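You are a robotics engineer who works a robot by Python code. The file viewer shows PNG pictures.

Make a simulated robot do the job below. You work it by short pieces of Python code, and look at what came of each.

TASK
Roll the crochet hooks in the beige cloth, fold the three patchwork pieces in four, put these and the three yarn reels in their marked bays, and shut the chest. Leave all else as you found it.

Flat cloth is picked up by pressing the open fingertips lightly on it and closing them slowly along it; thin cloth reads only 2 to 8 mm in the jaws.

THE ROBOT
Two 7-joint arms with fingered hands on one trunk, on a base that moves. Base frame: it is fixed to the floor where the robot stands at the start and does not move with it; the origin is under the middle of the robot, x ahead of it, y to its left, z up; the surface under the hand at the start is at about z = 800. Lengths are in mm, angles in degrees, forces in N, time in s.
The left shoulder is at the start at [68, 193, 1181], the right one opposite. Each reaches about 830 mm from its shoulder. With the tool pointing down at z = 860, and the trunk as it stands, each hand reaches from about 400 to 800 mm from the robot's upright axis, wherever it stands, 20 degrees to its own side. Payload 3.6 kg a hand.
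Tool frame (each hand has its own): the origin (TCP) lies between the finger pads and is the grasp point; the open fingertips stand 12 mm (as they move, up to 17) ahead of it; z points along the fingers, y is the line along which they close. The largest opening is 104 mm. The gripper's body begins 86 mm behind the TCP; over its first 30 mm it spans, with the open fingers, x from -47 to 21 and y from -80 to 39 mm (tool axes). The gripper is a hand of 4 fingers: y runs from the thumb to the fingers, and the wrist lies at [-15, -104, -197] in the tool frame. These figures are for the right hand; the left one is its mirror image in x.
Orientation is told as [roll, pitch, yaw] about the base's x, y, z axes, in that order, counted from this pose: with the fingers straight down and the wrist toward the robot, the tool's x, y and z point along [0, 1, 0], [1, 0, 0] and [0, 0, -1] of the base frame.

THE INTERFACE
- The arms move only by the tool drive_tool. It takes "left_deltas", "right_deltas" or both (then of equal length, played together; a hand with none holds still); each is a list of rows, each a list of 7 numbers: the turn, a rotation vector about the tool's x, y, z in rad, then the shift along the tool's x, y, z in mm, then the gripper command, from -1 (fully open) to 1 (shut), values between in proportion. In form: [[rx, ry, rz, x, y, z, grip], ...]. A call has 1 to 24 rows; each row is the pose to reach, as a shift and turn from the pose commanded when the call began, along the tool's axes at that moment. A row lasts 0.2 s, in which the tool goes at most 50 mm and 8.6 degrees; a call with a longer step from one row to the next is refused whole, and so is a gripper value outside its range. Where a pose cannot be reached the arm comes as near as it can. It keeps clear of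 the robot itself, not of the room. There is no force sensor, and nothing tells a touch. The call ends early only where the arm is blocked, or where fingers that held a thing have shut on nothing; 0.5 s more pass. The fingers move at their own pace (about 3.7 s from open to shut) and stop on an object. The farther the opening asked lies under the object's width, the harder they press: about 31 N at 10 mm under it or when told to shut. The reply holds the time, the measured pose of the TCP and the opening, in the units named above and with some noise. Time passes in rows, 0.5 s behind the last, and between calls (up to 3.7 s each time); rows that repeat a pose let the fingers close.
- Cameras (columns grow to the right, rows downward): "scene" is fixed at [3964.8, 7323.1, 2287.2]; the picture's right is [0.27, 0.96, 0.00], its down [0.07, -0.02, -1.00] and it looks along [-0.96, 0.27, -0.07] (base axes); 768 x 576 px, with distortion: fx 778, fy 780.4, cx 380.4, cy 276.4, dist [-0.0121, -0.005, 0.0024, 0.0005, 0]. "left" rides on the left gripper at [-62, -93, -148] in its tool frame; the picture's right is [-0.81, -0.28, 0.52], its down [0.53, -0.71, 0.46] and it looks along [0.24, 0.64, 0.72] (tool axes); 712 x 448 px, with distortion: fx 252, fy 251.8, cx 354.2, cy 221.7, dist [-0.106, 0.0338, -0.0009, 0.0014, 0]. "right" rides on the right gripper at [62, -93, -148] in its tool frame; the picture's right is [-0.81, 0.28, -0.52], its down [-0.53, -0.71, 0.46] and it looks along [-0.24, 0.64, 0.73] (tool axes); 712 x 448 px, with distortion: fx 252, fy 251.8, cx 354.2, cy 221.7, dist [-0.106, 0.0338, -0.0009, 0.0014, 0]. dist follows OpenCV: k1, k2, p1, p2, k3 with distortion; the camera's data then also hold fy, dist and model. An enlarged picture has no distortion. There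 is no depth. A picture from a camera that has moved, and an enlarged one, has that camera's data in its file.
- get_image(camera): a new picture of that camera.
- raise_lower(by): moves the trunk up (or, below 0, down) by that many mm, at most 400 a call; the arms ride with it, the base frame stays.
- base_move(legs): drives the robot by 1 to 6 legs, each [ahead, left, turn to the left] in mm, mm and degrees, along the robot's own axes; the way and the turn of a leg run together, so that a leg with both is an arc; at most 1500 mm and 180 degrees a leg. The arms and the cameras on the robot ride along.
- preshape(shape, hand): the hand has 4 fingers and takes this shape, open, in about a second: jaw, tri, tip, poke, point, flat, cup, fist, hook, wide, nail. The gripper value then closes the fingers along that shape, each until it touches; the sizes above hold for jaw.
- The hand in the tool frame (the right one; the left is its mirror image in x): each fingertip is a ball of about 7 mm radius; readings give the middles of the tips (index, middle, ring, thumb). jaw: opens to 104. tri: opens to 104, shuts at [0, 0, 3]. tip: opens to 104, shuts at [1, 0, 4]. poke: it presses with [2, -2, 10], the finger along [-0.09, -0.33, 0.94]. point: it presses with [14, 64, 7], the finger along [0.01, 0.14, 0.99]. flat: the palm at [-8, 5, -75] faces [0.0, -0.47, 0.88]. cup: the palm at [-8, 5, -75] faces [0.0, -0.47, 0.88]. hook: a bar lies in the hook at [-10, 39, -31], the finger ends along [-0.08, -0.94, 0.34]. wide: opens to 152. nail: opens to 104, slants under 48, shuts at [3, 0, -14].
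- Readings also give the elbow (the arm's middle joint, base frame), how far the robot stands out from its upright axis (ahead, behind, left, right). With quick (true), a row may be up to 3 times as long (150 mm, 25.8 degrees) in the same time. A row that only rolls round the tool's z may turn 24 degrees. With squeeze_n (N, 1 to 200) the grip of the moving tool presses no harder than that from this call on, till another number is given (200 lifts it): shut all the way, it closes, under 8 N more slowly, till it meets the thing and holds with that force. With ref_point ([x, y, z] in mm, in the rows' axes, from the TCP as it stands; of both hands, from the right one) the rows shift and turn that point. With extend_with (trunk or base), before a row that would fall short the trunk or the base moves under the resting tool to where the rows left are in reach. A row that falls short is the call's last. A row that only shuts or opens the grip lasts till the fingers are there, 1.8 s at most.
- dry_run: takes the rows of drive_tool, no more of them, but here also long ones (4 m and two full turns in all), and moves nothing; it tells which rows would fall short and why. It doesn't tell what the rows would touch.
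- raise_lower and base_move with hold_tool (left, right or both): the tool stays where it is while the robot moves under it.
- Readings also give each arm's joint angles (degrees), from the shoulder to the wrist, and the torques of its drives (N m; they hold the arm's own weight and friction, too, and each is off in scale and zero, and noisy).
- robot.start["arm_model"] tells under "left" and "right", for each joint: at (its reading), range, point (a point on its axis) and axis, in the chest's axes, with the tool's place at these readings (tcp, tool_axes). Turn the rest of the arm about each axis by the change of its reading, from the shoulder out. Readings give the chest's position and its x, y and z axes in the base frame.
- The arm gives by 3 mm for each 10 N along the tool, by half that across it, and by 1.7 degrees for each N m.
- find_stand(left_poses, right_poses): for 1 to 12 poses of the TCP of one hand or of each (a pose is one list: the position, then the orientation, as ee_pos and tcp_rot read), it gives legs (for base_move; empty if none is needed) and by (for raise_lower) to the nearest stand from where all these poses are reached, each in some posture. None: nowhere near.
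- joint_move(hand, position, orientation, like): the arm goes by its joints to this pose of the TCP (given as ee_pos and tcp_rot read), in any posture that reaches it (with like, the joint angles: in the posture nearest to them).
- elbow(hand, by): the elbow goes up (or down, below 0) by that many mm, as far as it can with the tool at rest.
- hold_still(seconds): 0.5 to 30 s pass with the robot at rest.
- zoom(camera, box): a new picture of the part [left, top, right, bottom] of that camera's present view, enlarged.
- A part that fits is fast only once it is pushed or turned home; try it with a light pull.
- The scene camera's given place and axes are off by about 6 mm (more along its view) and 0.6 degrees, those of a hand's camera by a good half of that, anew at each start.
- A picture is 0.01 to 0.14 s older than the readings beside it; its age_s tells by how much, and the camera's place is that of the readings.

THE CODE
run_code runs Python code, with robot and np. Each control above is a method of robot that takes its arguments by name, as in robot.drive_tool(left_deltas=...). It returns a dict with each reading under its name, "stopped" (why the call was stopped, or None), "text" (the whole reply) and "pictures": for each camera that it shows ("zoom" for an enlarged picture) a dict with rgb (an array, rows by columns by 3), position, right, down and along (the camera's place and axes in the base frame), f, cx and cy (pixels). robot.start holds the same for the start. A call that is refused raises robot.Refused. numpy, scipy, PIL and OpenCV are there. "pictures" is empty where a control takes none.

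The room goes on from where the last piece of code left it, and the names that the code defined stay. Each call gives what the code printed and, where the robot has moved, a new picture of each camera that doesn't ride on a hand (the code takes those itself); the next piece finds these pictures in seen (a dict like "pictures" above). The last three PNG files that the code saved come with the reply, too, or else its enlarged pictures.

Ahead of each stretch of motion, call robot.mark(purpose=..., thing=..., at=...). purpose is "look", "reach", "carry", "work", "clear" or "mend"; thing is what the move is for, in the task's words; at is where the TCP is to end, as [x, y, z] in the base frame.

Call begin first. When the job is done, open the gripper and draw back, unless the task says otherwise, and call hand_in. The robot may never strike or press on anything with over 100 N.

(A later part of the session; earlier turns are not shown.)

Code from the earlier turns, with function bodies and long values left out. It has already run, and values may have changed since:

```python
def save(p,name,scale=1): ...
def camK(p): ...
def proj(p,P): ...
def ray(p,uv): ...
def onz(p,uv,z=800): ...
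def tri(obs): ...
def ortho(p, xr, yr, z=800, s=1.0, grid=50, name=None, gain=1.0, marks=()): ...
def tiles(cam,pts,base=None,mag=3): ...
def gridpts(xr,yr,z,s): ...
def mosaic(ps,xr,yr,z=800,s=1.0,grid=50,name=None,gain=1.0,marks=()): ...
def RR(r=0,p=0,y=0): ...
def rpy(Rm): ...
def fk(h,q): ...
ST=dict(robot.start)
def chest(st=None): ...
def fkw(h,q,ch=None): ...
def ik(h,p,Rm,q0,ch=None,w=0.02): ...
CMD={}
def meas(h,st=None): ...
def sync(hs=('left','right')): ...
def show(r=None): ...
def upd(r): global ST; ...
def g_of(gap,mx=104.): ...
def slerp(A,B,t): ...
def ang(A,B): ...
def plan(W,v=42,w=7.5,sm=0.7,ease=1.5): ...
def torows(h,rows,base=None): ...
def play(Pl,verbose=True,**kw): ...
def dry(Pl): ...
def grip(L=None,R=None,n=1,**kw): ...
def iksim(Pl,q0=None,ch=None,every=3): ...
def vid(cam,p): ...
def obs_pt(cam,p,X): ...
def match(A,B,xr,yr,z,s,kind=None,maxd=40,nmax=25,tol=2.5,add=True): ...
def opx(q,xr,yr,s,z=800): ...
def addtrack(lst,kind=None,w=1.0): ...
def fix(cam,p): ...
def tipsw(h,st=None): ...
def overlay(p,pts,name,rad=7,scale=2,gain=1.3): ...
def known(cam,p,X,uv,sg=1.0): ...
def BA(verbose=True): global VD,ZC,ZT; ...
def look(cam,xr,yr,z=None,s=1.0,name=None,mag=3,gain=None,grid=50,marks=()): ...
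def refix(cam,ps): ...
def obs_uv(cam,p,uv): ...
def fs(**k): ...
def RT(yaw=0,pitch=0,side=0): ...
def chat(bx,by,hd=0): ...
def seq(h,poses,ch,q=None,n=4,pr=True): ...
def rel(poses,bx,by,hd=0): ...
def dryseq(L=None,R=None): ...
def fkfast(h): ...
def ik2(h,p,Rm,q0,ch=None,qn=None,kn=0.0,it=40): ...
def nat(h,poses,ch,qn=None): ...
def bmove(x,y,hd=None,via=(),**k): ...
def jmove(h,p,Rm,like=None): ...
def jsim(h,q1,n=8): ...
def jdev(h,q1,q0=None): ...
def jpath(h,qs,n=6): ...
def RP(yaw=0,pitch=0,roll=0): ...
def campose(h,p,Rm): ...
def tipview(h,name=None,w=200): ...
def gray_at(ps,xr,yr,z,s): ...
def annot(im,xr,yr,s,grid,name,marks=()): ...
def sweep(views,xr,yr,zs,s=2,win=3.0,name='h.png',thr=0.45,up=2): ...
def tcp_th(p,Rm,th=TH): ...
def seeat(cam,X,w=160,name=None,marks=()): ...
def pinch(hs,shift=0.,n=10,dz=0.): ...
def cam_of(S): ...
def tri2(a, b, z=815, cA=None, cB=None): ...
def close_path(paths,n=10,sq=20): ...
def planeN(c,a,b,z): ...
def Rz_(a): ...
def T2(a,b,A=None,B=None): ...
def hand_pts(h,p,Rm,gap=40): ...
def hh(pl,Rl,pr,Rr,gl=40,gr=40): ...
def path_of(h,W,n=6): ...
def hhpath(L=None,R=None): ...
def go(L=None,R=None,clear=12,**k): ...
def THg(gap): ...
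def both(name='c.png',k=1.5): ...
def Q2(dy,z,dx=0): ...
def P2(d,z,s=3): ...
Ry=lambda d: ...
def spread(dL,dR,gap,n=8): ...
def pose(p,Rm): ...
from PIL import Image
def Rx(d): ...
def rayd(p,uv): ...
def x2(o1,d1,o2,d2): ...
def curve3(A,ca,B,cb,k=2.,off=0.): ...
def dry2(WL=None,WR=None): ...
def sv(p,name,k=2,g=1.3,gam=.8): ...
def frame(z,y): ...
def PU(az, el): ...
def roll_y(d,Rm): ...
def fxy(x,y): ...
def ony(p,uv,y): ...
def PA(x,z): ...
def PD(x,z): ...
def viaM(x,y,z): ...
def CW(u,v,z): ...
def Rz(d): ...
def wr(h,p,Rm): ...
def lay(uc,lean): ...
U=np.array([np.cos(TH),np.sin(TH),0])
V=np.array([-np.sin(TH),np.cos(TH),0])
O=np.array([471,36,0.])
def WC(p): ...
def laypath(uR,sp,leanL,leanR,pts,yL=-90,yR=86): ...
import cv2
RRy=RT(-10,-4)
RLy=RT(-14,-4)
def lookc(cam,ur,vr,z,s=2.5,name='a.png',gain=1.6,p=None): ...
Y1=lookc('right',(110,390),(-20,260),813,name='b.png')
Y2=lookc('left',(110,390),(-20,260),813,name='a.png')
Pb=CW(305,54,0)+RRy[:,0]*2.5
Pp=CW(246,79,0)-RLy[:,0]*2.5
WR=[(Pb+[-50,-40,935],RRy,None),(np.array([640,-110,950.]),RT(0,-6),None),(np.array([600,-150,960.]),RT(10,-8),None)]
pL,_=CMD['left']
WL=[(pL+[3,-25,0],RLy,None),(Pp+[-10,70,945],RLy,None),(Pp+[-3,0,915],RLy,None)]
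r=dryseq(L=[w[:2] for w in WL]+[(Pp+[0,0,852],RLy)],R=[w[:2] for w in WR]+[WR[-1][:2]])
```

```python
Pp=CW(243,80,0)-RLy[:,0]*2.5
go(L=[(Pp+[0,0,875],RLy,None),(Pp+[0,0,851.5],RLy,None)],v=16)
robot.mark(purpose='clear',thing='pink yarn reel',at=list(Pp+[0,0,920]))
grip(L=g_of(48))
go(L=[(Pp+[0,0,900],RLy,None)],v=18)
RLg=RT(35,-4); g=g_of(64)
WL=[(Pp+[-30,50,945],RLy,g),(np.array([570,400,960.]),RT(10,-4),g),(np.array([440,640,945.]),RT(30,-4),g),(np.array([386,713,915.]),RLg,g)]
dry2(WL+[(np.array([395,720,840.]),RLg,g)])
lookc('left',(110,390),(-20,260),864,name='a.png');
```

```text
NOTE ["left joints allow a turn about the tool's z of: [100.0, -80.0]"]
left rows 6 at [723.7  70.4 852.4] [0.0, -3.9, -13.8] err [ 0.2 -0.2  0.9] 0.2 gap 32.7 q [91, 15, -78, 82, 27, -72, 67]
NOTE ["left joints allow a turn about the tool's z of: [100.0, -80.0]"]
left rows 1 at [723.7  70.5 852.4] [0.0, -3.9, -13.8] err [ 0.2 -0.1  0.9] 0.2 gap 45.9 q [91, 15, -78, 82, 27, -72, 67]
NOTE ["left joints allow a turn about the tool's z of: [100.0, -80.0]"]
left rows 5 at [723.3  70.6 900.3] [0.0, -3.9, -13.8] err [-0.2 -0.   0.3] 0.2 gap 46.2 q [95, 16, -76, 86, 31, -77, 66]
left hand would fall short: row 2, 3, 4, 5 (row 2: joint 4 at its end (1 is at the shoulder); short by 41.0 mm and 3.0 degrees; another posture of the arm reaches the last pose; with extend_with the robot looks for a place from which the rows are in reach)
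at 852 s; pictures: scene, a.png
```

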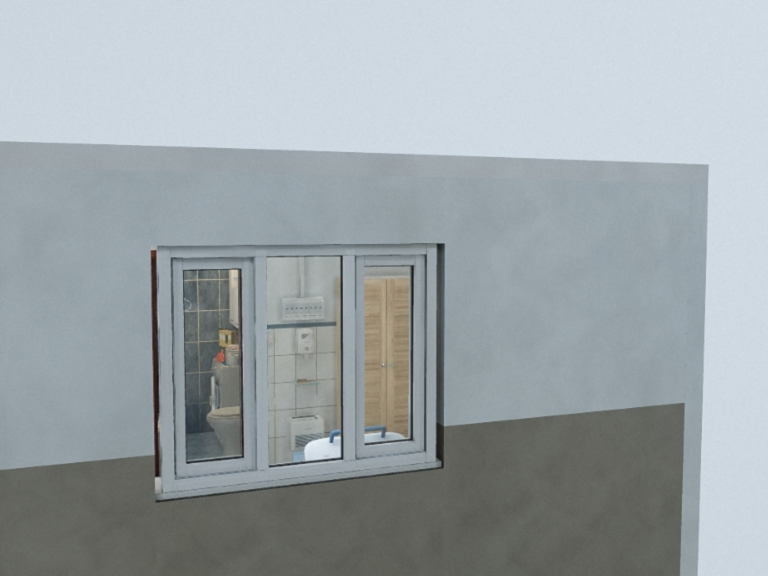

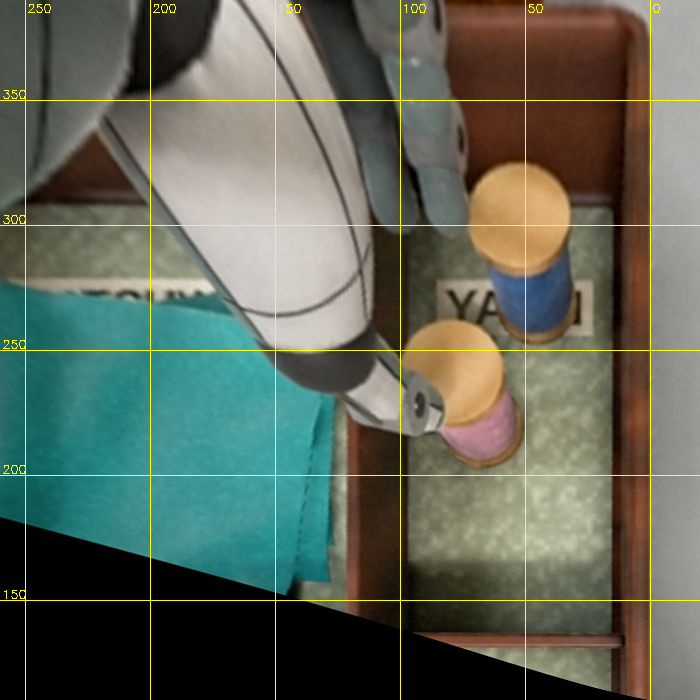

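```python
RLg=RT(5,-4)
WL=[(Pp+[-15,60,945],RLy,g),(np.array([650,420,945.]),RT(-8,-4),g),(np.array([510,680,935.]),RT(2,-4),g),(np.array([388,720,915.]),RLg,g)]
if dry2(WL+[(np.array([395,720,840.]),RLg,g)]):
    robot.mark(purpose='reach',thing='green yarn reel',at=[395,720,840])
    go(L=WL,v=44)
    both('cur.png',1.2)
    SA=look('left',(335,455),(660,780),z=851,s=5,grid=20,name='a.png')
    SR=look('left',(330,560),(400,740),z=812,s=2.5,grid=20,name='b.png')
```

```text
every row is in reach
NOTE ["left joints allow a turn about the tool's z of: [290.0, 0.0]"]
left rows 20 at [388.3 720.2 916. ] [0.2, -4.1, 5.1] err [0.3 0.2 1. ] 0.3 gap 65.6 q [58, 138, -102, 121, 69, 20, 28]
at 856 s; pictures: scene, cur.png, a.png, b.png
```

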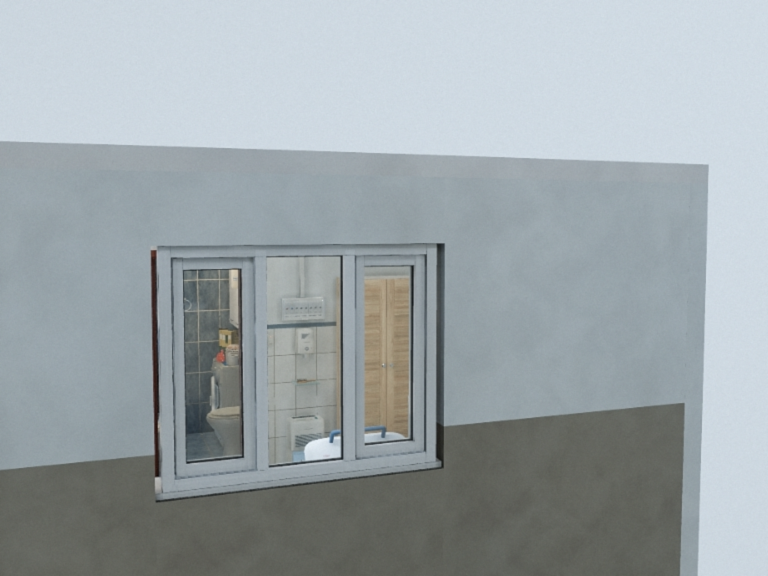

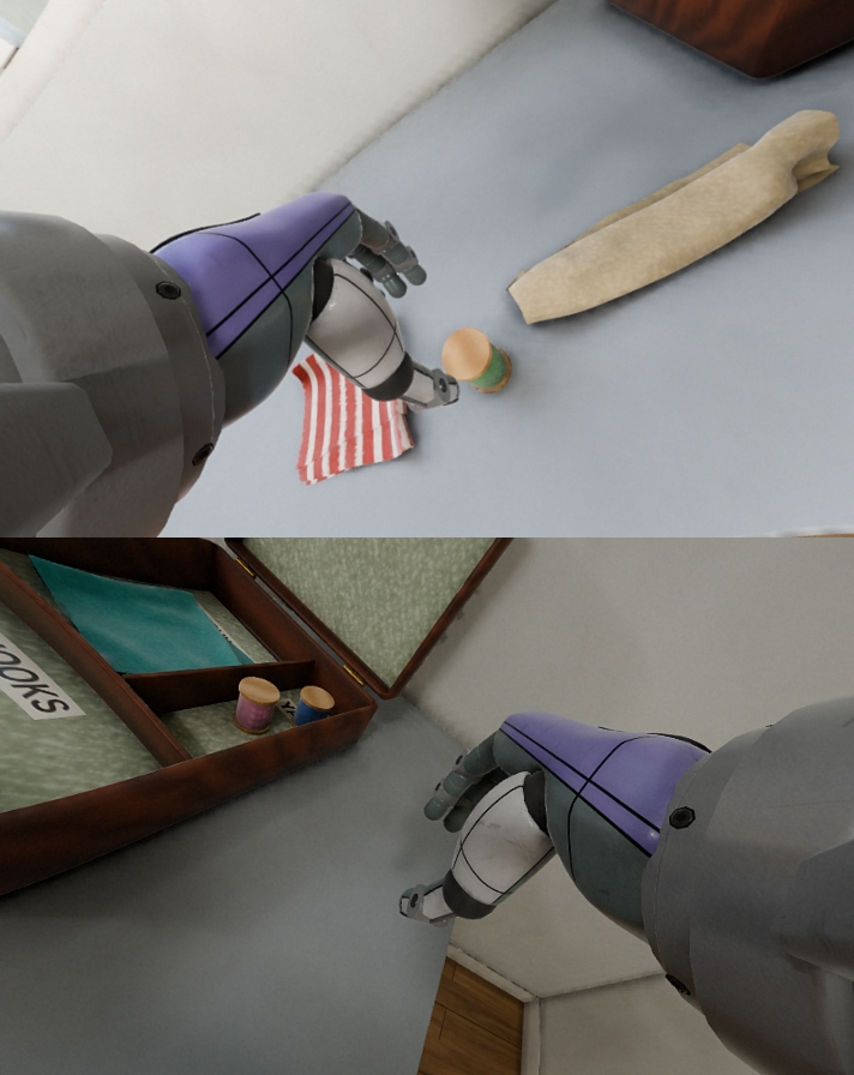

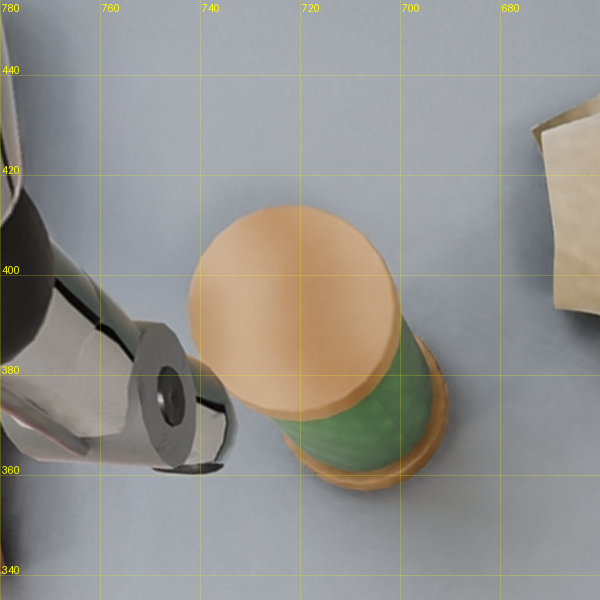

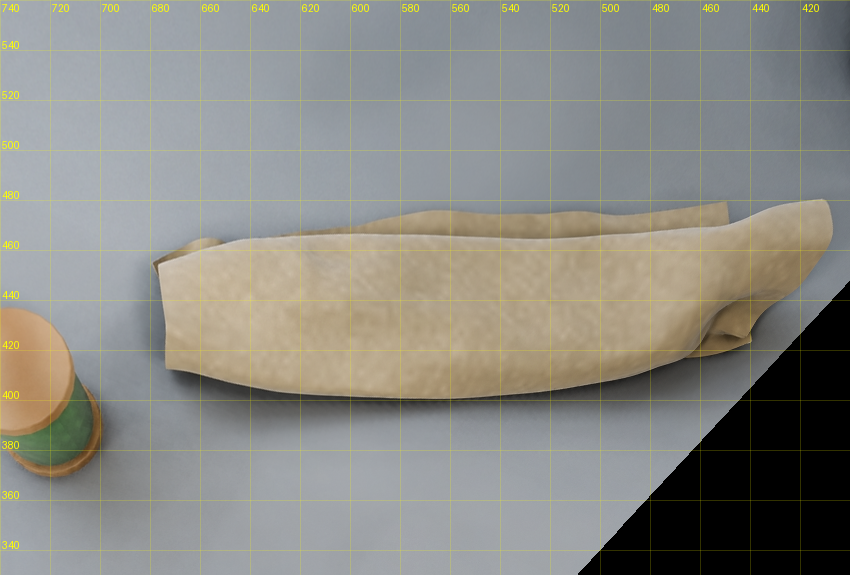

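```python
PG=np.array([393.5,721.7,840.])-RLg[:,0]*2.5
go(L=[(PG+[-1,0,35],RLg,g_of(60)),(PG,RLg,g_of(60))],v=22)
grip(L=1.0,squeeze_n=12)
RLz=RT(-18,-4)
Pg=CW(186,40,0)-RLz[:,0]*2.5
WL=[(PG+[5,0,70],RLg,None),(np.array([510,680,940.]),RT(2,-4),None),(np.array([650,420,945.]),RT(-8,-4),None),(Pg+[5,90,945],RLz,None),(Pg+[-2,0,912],RLz,None)]
pR,RRc=CMD['right']
WR=[(pR,RRc,None)]*3+[(pR+[-10,-25,0],RRc,None),(pR+[-20,-50,0],RRc,None)]
dry2(WL+[(Pg+[0,0,852],RLz,None)]); print(hh(Pg+[0,0,912],RLz,pR,RRc),hh(Pg+[0,0,852],RLz,pR,RRc))
show()
```

```text
NOTE ["left joints allow a turn about the tool's z of: [280.0, 0.0]"]
left rows 5 at [394.6 719.  840.9] [0.0, -4.0, 5.0] err [ 0.9 -0.2  0.9] 0.0 gap 59.7 q [77, 128, -115, 115, 80, 13, 10]
NOTE ["left joints allow a turn about the tool's z of: [280.0, 0.0]"]
left rows 1 at [394.5 719.1 840.9] [0.1, -4.0, 5.1] err [ 0.8 -0.1  0.9] 0.1 gap 33.8 q [77, 128, -115, 115, 80, 13, 9]
every row is in reach
100.36113205681008 127.16036415370718
t 859.7 stopped None base [127.2, 211.1, -11.4] chest [175.4, 202.3, 1191.4] bow 27.0
  left [394.5, 719.1, 840.9] [0.1, -4.0, 5.1] gap 33.8 jaw q [77.1, 128.1, -115.4, 115.2, 79.7, 12.7, 9.4] elb [144.0, 672.0, 1283.0]
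  right [600.1, -150.4, 960.0] [0.0, -8.2, 9.7] gap 50.2 jaw q [101.1, 74.3, -79.6, 114.0, 65.5, -45.2, 26.8] elb [206.0, -298.0, 1157.0]
at 860 s; pictures: scene
```

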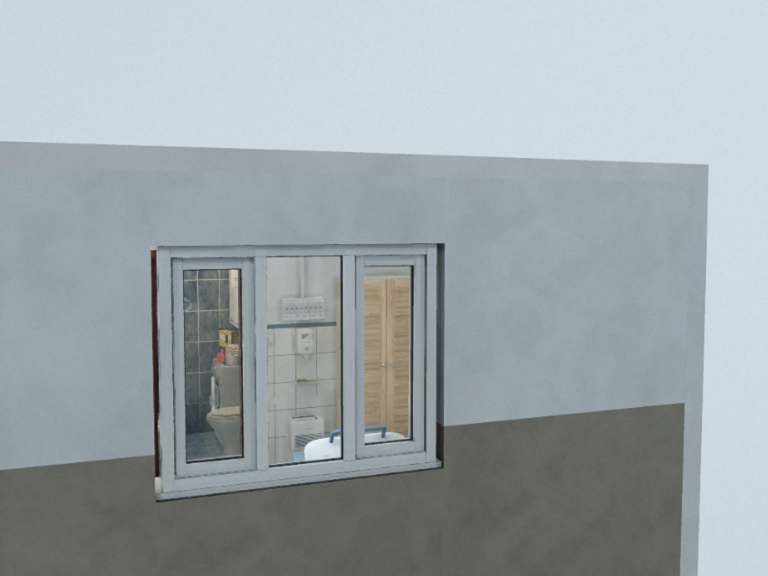

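```python
Pg=CW(189,39,0)-RLz[:,0]*2.5
WL=[(PG+[5,0,70],RLg,None),(np.array([510,680,940.]),RT(2,-4),None),(np.array([650,420,945.]),RT(-8,-4),None),(Pg+[5,90,945],RLz,None),(Pg+[0,0,912],RLz,None)]
robot.mark(purpose='carry',thing='green yarn reel',at=list(Pg+[0,0,852]))
go(L=WL,v=42)
go(L=[(Pg+[0,0,851.5],RLz,None)],v=14)
both('cur.png',1.2)
tipview('left',name='t.png',w=260)
```

```text
NOTE ["left joints allow a turn about the tool's z of: [130.0, -100.0]"]
left rows 23 at [663.5  39.6 912.8] [-0.1, -4.0, -18.1] err [0.4 0.1 0.8] 0.1 gap 33.5 q [95, 14, -78, 95, 30, -84, 70]
NOTE ["left joints allow a turn about the tool's z of: [120.0, -90.0]"]
left rows 6 at [664.   39.6 852.7] [-0.1, -4.1, -18.1] err [0.9 0.1 1.2] 0.2 gap 33.5 q [90, 13, -82, 91, 25, -77, 72]
at 867 s; pictures: scene, cur.png, t.png
```

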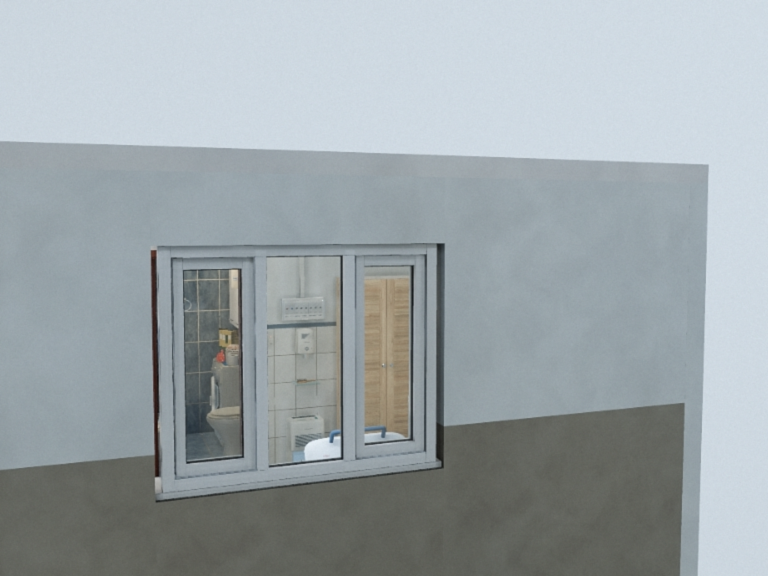

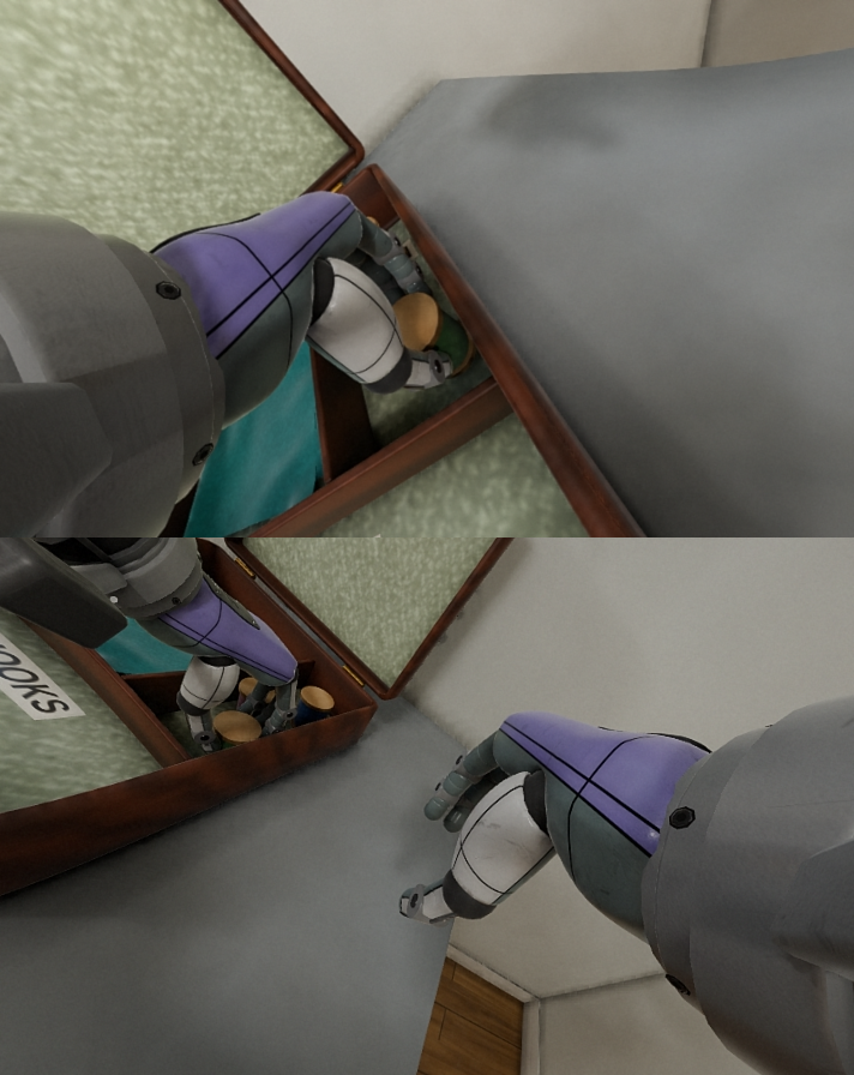

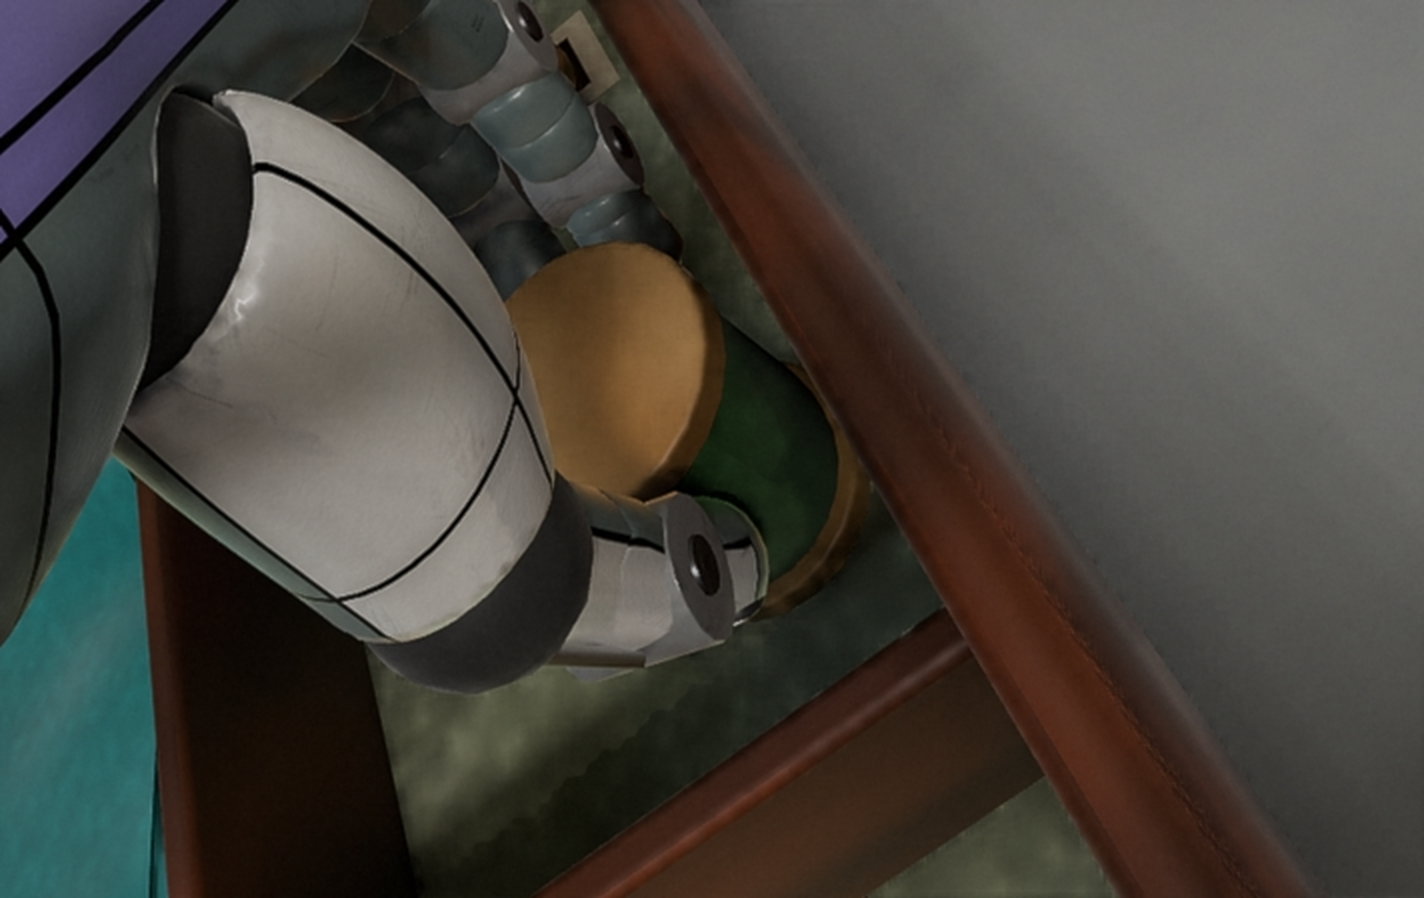

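```python
robot.mark(purpose='clear',thing='green yarn reel',at=list(Pg+[0,0,910]))
grip(L=g_of(47))
go(L=[(Pg+[0,0,900],RLz,None)],v=16)
lookc('left',(110,390),(-20,260),864,name='a.png')
# hands to where they will stand over the roll's ends after the base has moved
def carryback(p,Rm,b1):
    b0=np.array(ST['robot x, y, heading']) if 'robot x, y, heading' in ST else None
    d=b0[2]-b1[2]; Q=Rz(d)
    return np.r_[(Q@np.r_[np.array(p[:2])-b1[:2],0])[:2]+b0[:2],p[2]],Q@Rm
print([k for k in ST.keys()])
b1=np.array([-35,445,2.])
tl=carryback(np.array([425,665,935.]),RT(3,-3),b1); tr=carryback(np.array([435,450,935.]),RT(3,-3),b1)
print(tl[0],tr[0])
```

```text
NOTE ["left joints allow a turn about the tool's z of: [120.0, -90.0]"]
left rows 1 at [663.9  39.6 851.4] [-0.1, -4.0, -18.1] err [ 0.8  0.1 -0.1] 0.1 gap 46.2 q [90, 13, -82, 91, 25, -77, 72]
NOTE ["left joints allow a turn about the tool's z of: [120.0, -90.0]"]
left rows 5 at [663.6  39.9 900.6] [-0.1, -4.1, -18.1] err [0.5 0.4 0.6] 0.2 gap 46.2 q [93, 14, -78, 94, 29, -83, 70]
['stopped', 'text', 'clock', 'left_ee_pos', 'left_tcp_rot', 'left_finger_gap', 'left_shape', 'left_fingertips', 'left_joint angles', 'left_joint torques', 'left_elbow', 'right_ee_pos', 'right_tcp_rot', 'right_finger_gap', 'right_shape', 'right_fingertips', 'right_joint angles', 'right_joint torques', 'right_elbow', "left joints allow a turn about the tool's z of", 'trunk travel left (down, up)', 'robot x, y, heading', 'stands out', 'chest position', 'chest axes', 'pictures']
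[625.66144275 318.5066576  935.        ] [585.56340228 107.04236475 935.        ]
at 869 s; pictures: scene, a.png
```

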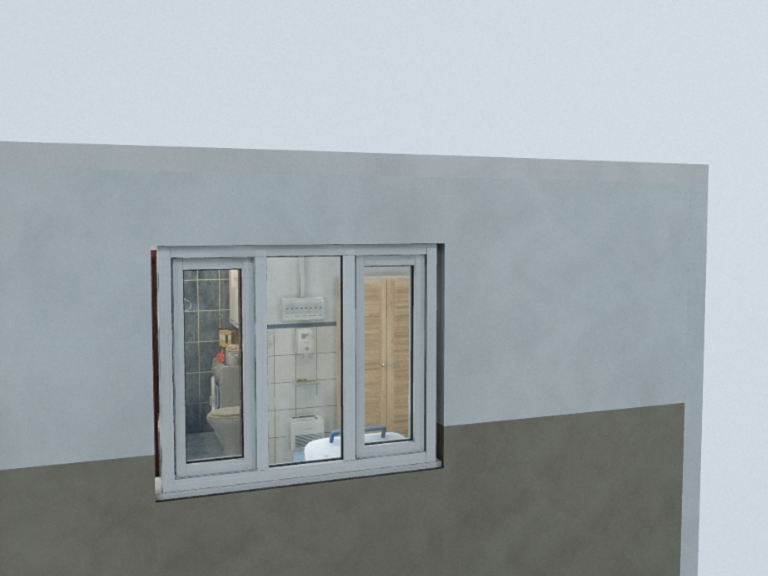

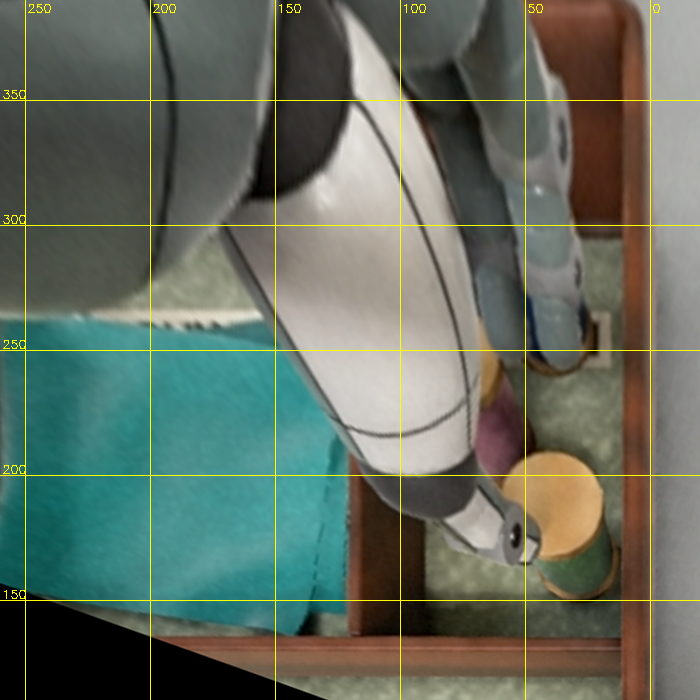

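```python
g=g_of(72)
WL=[(np.array([655,130,935.]),slerp(RLz,tl[1],.4),g),(tl[0],tl[1],g)]
pR,RRc=CMD['right']
WR=[(np.array([595,-80,950.]),slerp(RRc,tr[1],.35),g),(tr[0],tr[1],g)]
r=dryseq(L=[w[:2] for w in WL],R=[w[:2] for w in WR])
if 'every row is in reach' in r['text']:
    robot.mark(purpose='reach',thing='roll of crochet hooks in the beige cloth',at=[428,660,812])
    go(L=WL,R=WR,v=42)
    lookc('right',(-10,390),(-20,380),840,s=2,name='c.png')
    bmove(*b1)
    SA=look('left',(360,520),(400,720),z=812,s=3,grid=20,name='a.png')
    SB=look('right',(360,520),(400,720),z=812,s=3,grid=20,name='b.png')
```

```text
every row is in reach
NOTE ["left joints allow a turn about the tool's z of: [230.0, -100.0]", "right joints allow a turn about the tool's z of: [90.0, -240.0]"]
left rows 9 at [626.4 318.6 935.4] [0.0, -3.1, -10.5] err [0.7 0.1 0.4] 0.1 gap 72.9 q [87, 65, -69, 133, 40, -78, 69]
right rows 9 at [585.3 106.5 934.5] [0.0, -3.1, -10.5] err [-0.3 -0.5 -0.5] 0.1 gap 71.8 q [100, 29, -84, 124, 36, -96, 88]
t 874.5 stopped None base [-42.1, 439.3, 2.7] chest [7.3, 444.4, 1191.8] bow 26.9
  left [417.5, 665.1, 935.5] [0.0, -3.1, 3.3] gap 72.9 jaw q [87.4, 65.2, -69.0, 133.1, 40.1, -77.6, 68.8] elb [144.0, 915.1, 1115.0]
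  right [428.5, 449.1, 935.3] [0.0, -3.1, 3.4] gap 71.8 jaw q [99.7, 29.2, -83.7, 123.7, 35.9, -96.2, 87.5] elb [314.0, 138.0, 1101.0]
at 874 s; pictures: scene, c.png, a.png, b.png
```

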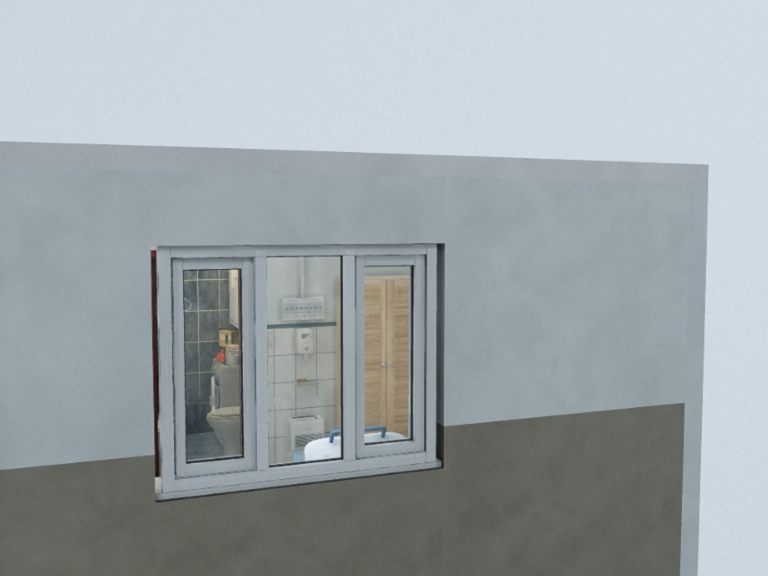

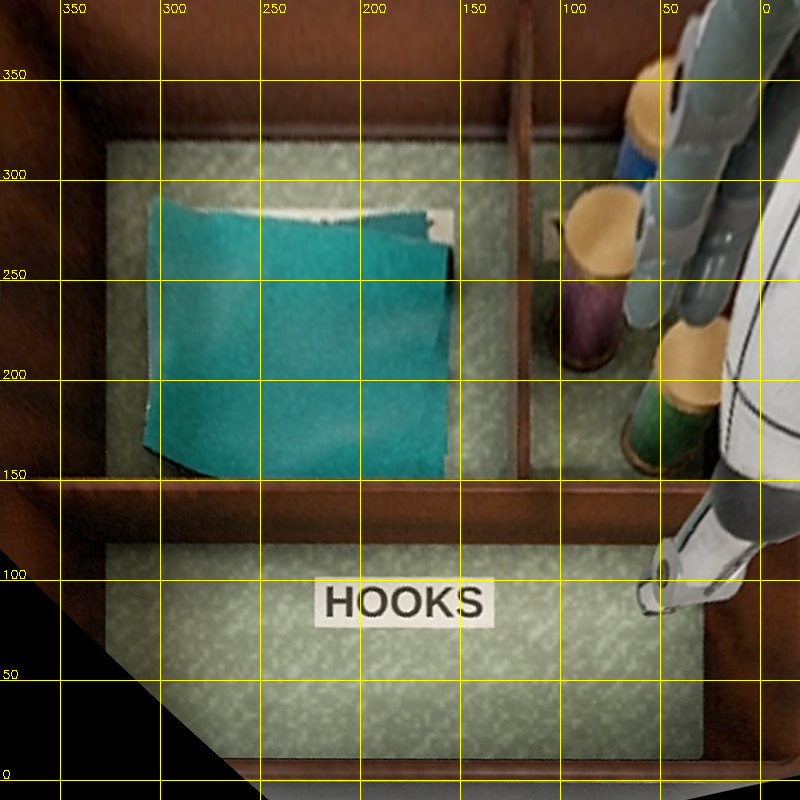

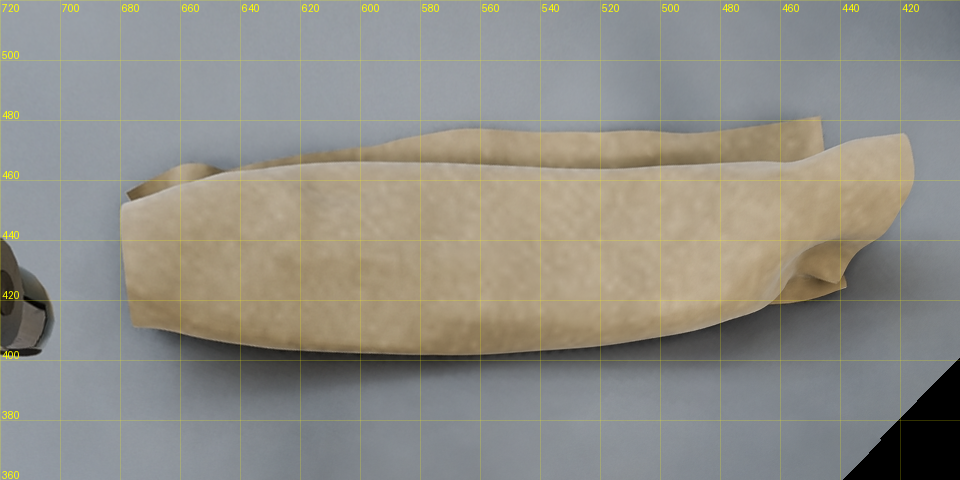

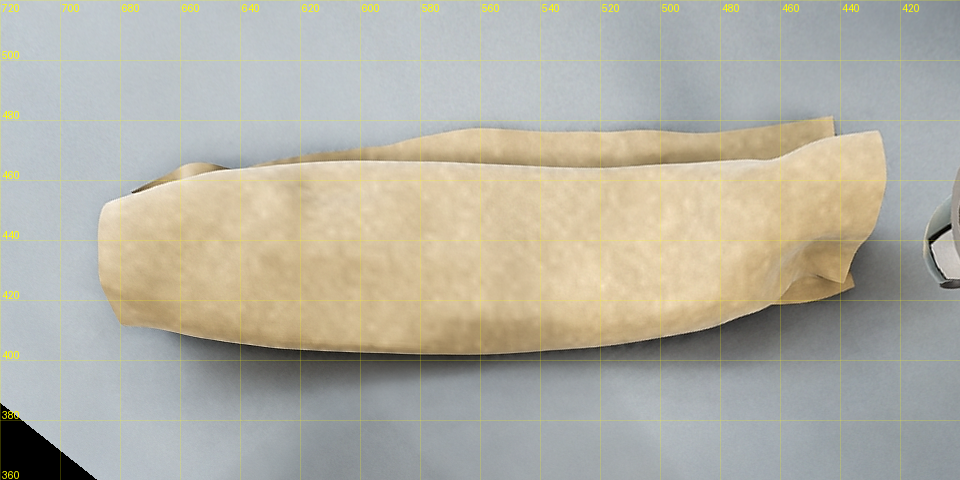

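```python
HM=sweep([SA,SB],(380,500),(410,700),np.arange(798,845,1.0),s=2,win=3.0,name='h.png')
```

```text
at 874 s; pictures: h.png
```

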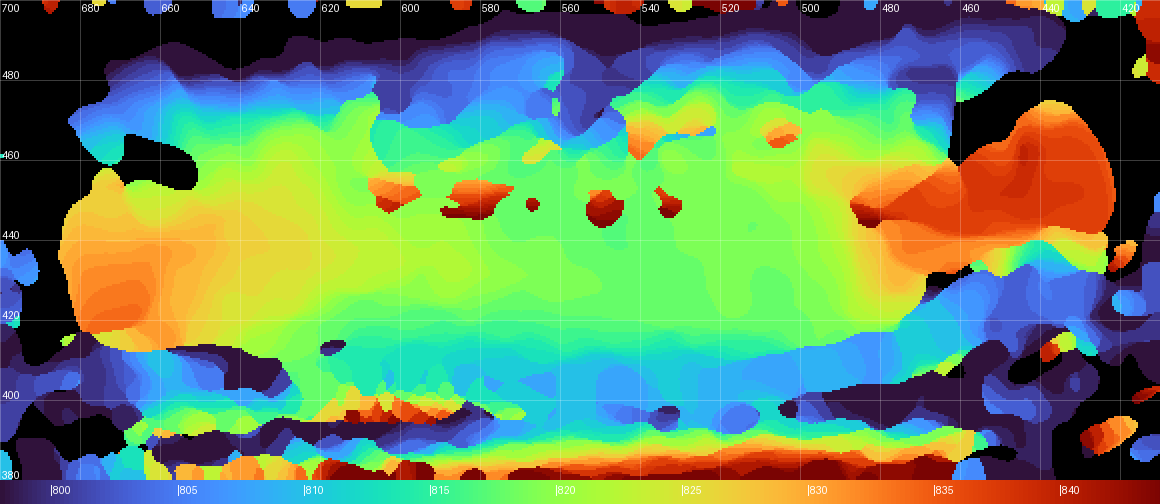

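```python
Rr=RT(3,-1); g=g_of(59)
PLr=np.array([432.5,661,809.8]); PRr=np.array([440.5,459,809.5])
WL=[(PLr+[0,0,50],Rr,g),(PLr,Rr,g)]; WR=[(PRr+[0,0,50],Rr,g),(PRr,Rr,g)]
r=dryseq(L=[w[:2] for w in WL],R=[w[:2] for w in WR])
if 'every row is in reach' in r['text']:
    go(L=WL,R=WR,v=22)
    print(np.round(tipsw('left'),1)); print(np.round(tipsw('right'),1))
    both('cur.png',1.4)
```

```text
every row is in reach
NOTE ["left joints allow a turn about the tool's z of: [220.0, -110.0]", "right joints allow a turn about the tool's z of: [100.0, -70.0]"]
left rows 8 at [432.5 660.7 812.2] [0.1, -1.2, 3.2] err [ 0.  -0.3  2.4] 0.3 gap 59.1 q [75, 58, -75, 119, 25, -66, 71]
right rows 8 at [440.8 459.9 812.8] [0.3, -1.2, 2.9] err [0.3 0.9 3.3] 0.4 gap 59.1 q [89, 26, -92, 110, 23, -83, 89]
[[468.  656.5 808.6]
 [468.5 673.9 809.2]
 [468.2 690.9 811.4]
 [394.8 658.1 808.9]]
[[477.5 467.4 810.1]
 [477.2 450.5 809.5]
 [479.1 433.6 812.9]
 [404.5 457.9 809. ]]
at 876 s; pictures: scene, cur.png
```

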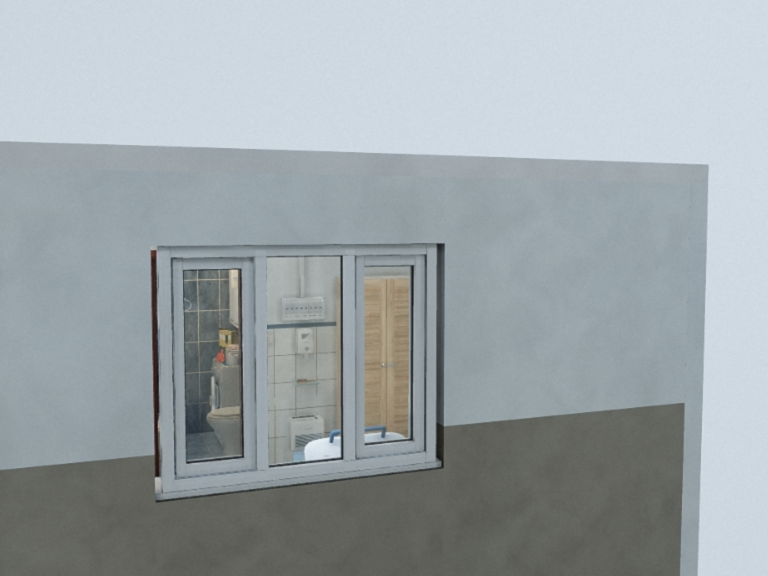

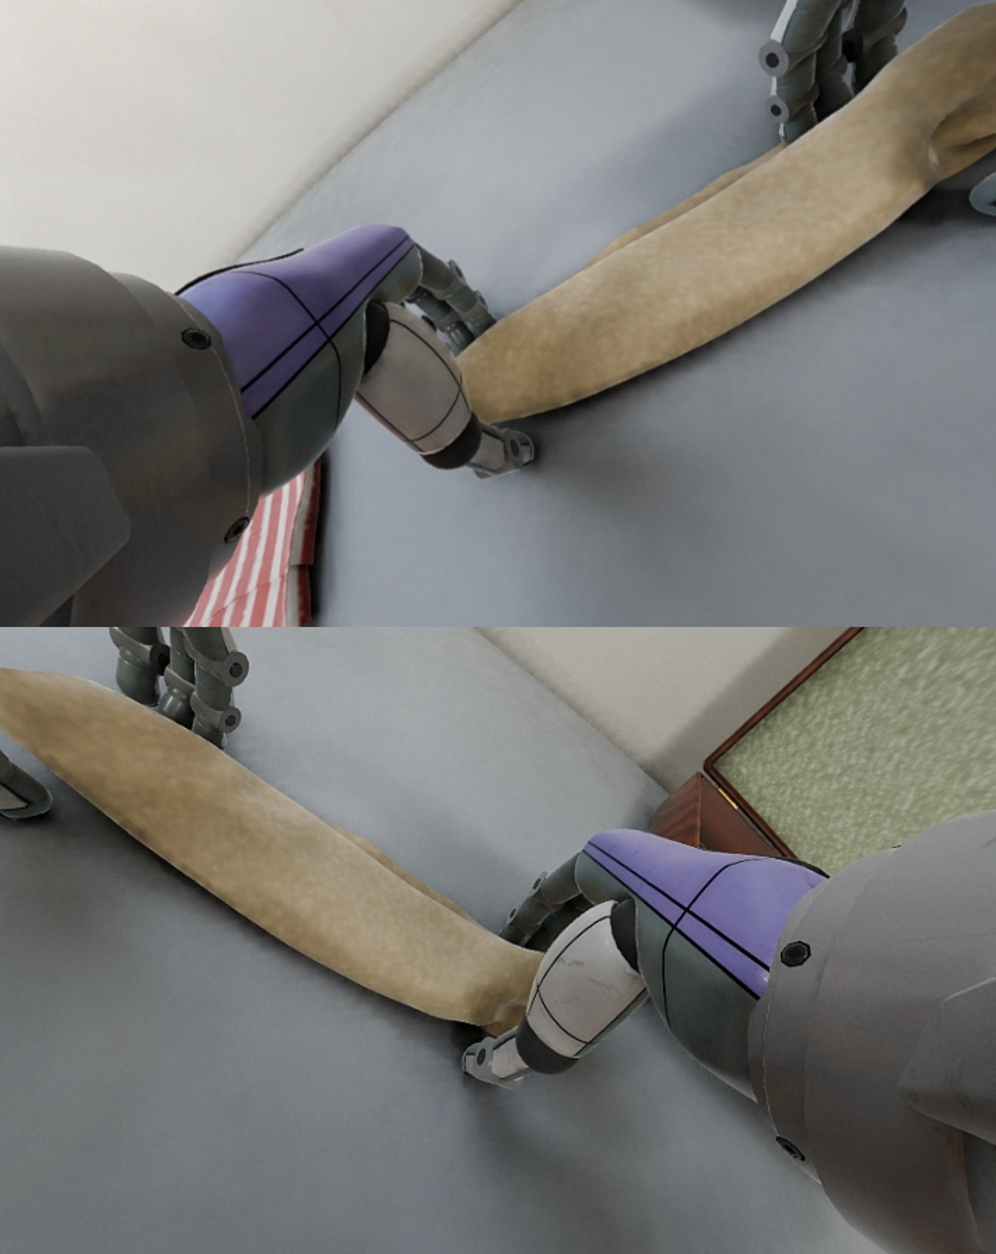

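```python
close_path({'left':(PLr+[-2,0,0.3],None),'right':(PRr+[-2,0,0.3],None)},n=12,sq=25)
pL,_=CMD['left']; pR,_=CMD['right']
if ST['left_finger_gap']>4 and ST['right_finger_gap']>4:
    robot.mark(purpose='carry',thing='roll of crochet hooks in the beige cloth',at=list(CW(72,285,850)))
    go(L=[(pL+[4,0,25],Rr,None),(pL+[25,0,85],Rr,None)],R=[(pR+[4,0,25],Rr,None),(pR+[25,0,85],Rr,None)],v=14)
show()
both('cur.png',1.4)
```

```text
left [430.2, 661.0, 810.5] gap 5.4 [[-12.7, 6.3, 1.6], [11.2, 5.6, 1.5], [28.4, 5.9, 0.5], [-0.2, 2.0, -2.2]]
right [439.5, 460.1, 811.7] gap 8.1 [[2.7, 10.8, 3.4], [-11.2, 10.3, 2.3], [-27.2, 7.1, 0.7], [0.9, -4.3, 0.6]]
NOTE ["left joints allow a turn about the tool's z of: [220.0, -110.0]", "right joints allow a turn about the tool's z of: [100.0, -220.0]"]
left rows 8 at [455.7 661.  895.4] [0.0, -1.1, 3.2] err [0.2 0.  0.3] 0.2 gap 1.1 q [86, 59, -71, 122, 38, -73, 65]
right rows 8 at [463.8 458.7 895.1] [0.0, -0.9, 3.0] err [ 0.3 -0.3  0.3] 0.1 gap 3.8 q [97, 27, -86, 112, 34, -88, 84]
t 884.5 stopped None base [-42.2, 439.5, 2.7] chest [7.4, 444.3, 1192.1] bow 26.9
  left [455.7, 661.0, 895.4] [0.0, -1.1, 3.2] gap 1.1 jaw q [85.5, 58.7, -71.0, 121.5, 38.1, -73.2, 65.3] elb [168.0, 897.0, 1094.0]
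  right [463.8, 458.7, 895.1] [0.0, -0.9, 3.0] gap 3.8 jaw q [97.4, 26.6, -85.5, 112.1, 34.5, -88.4, 83.9] elb [315.0, 152.0, 1087.0]
at 886 s; pictures: scene, cur.png
```

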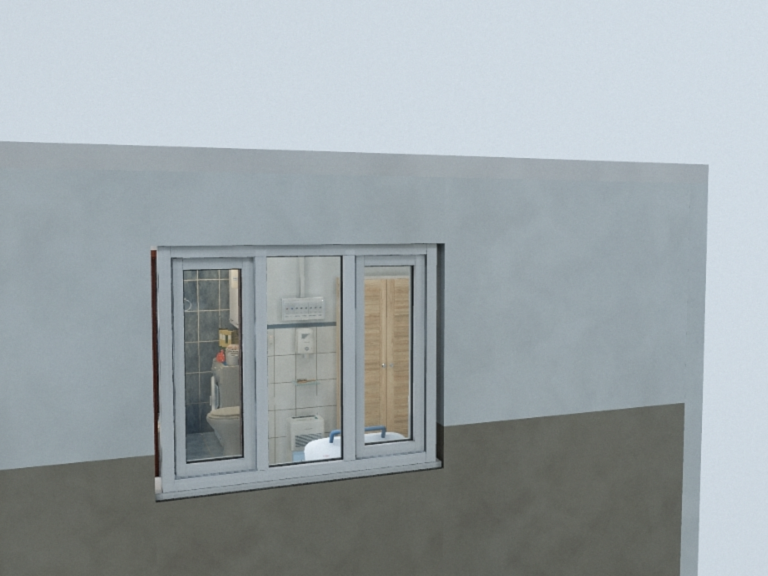

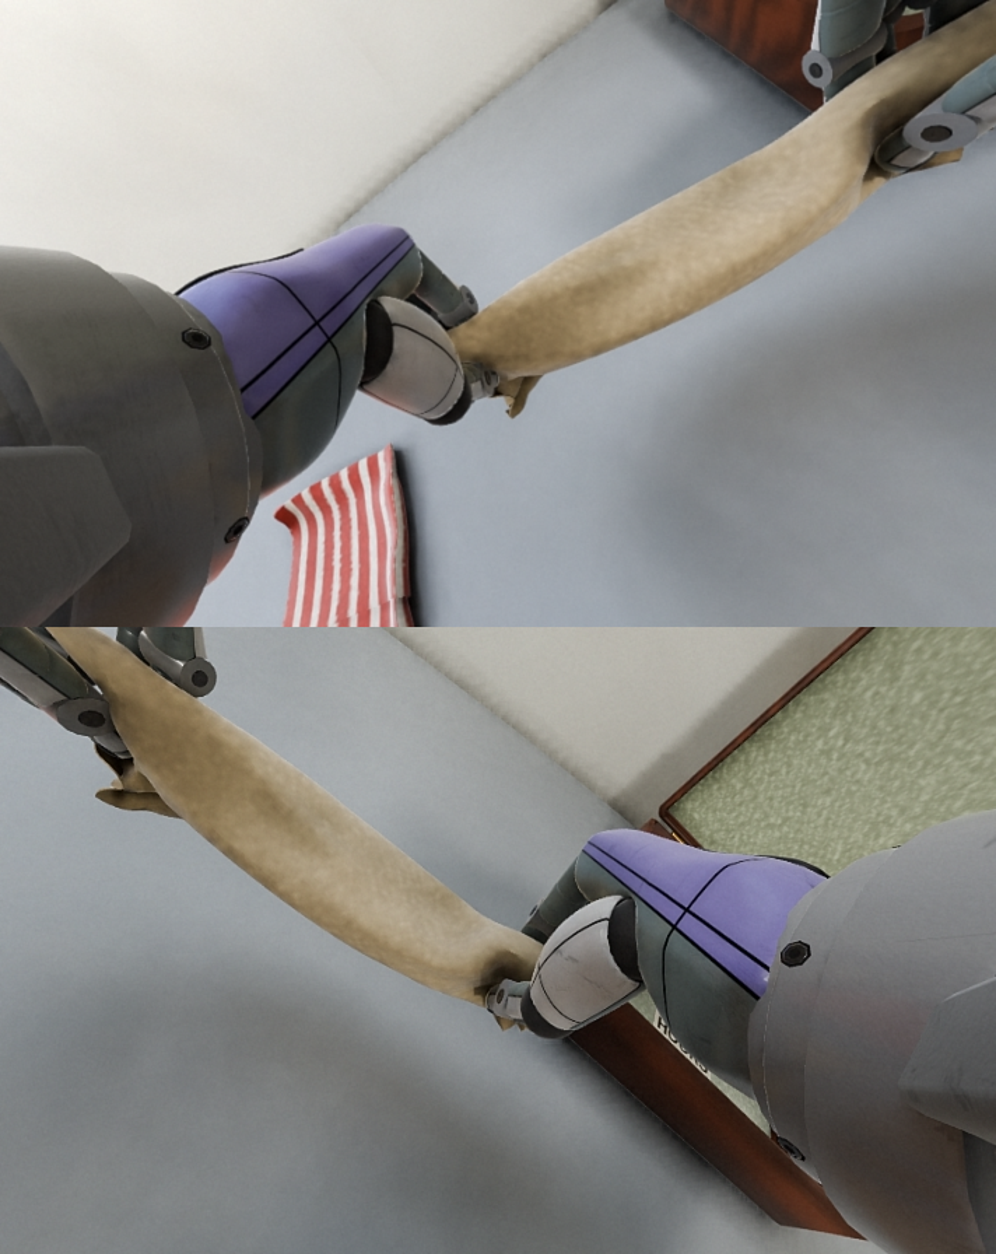

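```python
sp=np.linalg.norm(CMD['left'][0]-CMD['right'][0]); print(sp)
def rollpose(c,yaw,pt=-1):
    d=Rz(yaw)@np.array([0,sp/2,0]); return (c+d,RT(yaw,pt),None),(c-d,RT(yaw,pt),None)
cs=[(np.array([520,520,950.]),1,-2),(np.array([600,370,965.]),-5,-4),(CW(135,195,945),-9.9,-5),(CW(130,183,908),-9.9,-4),(CW(100,183,888),-9.9,-2),(CW(78,183,868),-9.9,0),(CW(76,183,850),-9.9,0)]
WL=[rollpose(*c)[0] for c in cs]; WR=[rollpose(*c)[1] for c in cs]
r=dryseq(L=[w[:2] for w in WL],R=[w[:2] for w in WR])
```

```text
202.15857637013573
left hand would fall short: row 4 (row 4: joint 2 at its end (1 is at the shoulder); short by 30.0 mm and 1.0 degrees; the last pose is in reach with the trunk moved by -100.0 mm; with extend_with the robot looks for a place from which the rows are in reach)
at 890 s; pictures: scene
```

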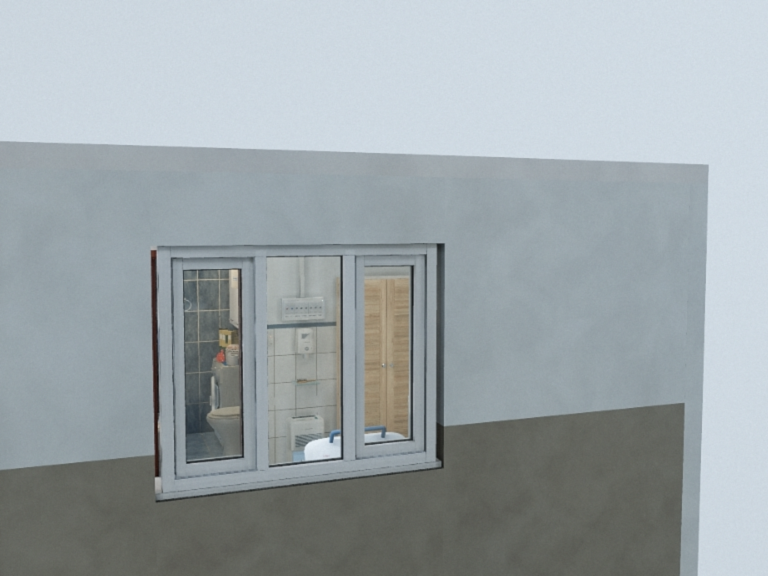

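```python
c=(np.array([490,540,955.]),1,-2)
go(L=[rollpose(*c)[0]],R=[rollpose(*c)[1]],v=22)
bmove(35,390,-2)
cs=[(np.array([605,330,960.]),-7,-4),(CW(132,195,945),-9.9,-5),(CW(130,183,908),-9.9,-4),(CW(100,183,888),-9.9,-2),(CW(78,183,868),-9.9,0),(CW(76,183,850),-9.9,0)]
WL=[rollpose(*c)[0] for c in cs]; WR=[rollpose(*c)[1] for c in cs]
r=dryseq(L=[w[:2] for w in WL],R=[w[:2] for w in WR])
both('cur.png',1.4)
```

```text
NOTE ["left joints allow a turn about the tool's z of: [210.0, -120.0]", "right joints allow a turn about the tool's z of: [110.0, -210.0]"]
left rows 5 at [487.9 640.2 954.8] [-0.2, -1.9, 1.1] err [-0.3 -0.9 -0.2] 0.2 gap 1.1 q [93, 53, -67, 117, 46, -79, 60]
right rows 5 at [491.9 438.4 954.9] [0.1, -2.0, 1.2] err [ 0.1 -0.5 -0.1] 0.2 gap 3.8 q [103, 29, -81, 111, 41, -90, 80]
t 902.8 stopped None base [36.7, 392.9, -1.9] chest [83.7, 390.4, 1191.9] bow 26.9
  left [579.0, 546.5, 954.7] [-0.2, -2.0, -3.6] gap 1.4 jaw q [92.8, 53.2, -67.2, 117.3, 45.5, -78.5, 59.7] elb [312.0, 808.0, 1108.0]
  right [565.8, 345.1, 954.8] [0.1, -2.0, -3.5] gap 3.8 jaw q [103.2, 29.0, -80.6, 111.3, 41.2, -90.3, 79.8] elb [370.0, 61.0, 1120.0]
every row is in reach
at 904 s; pictures: scene, cur.png
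```

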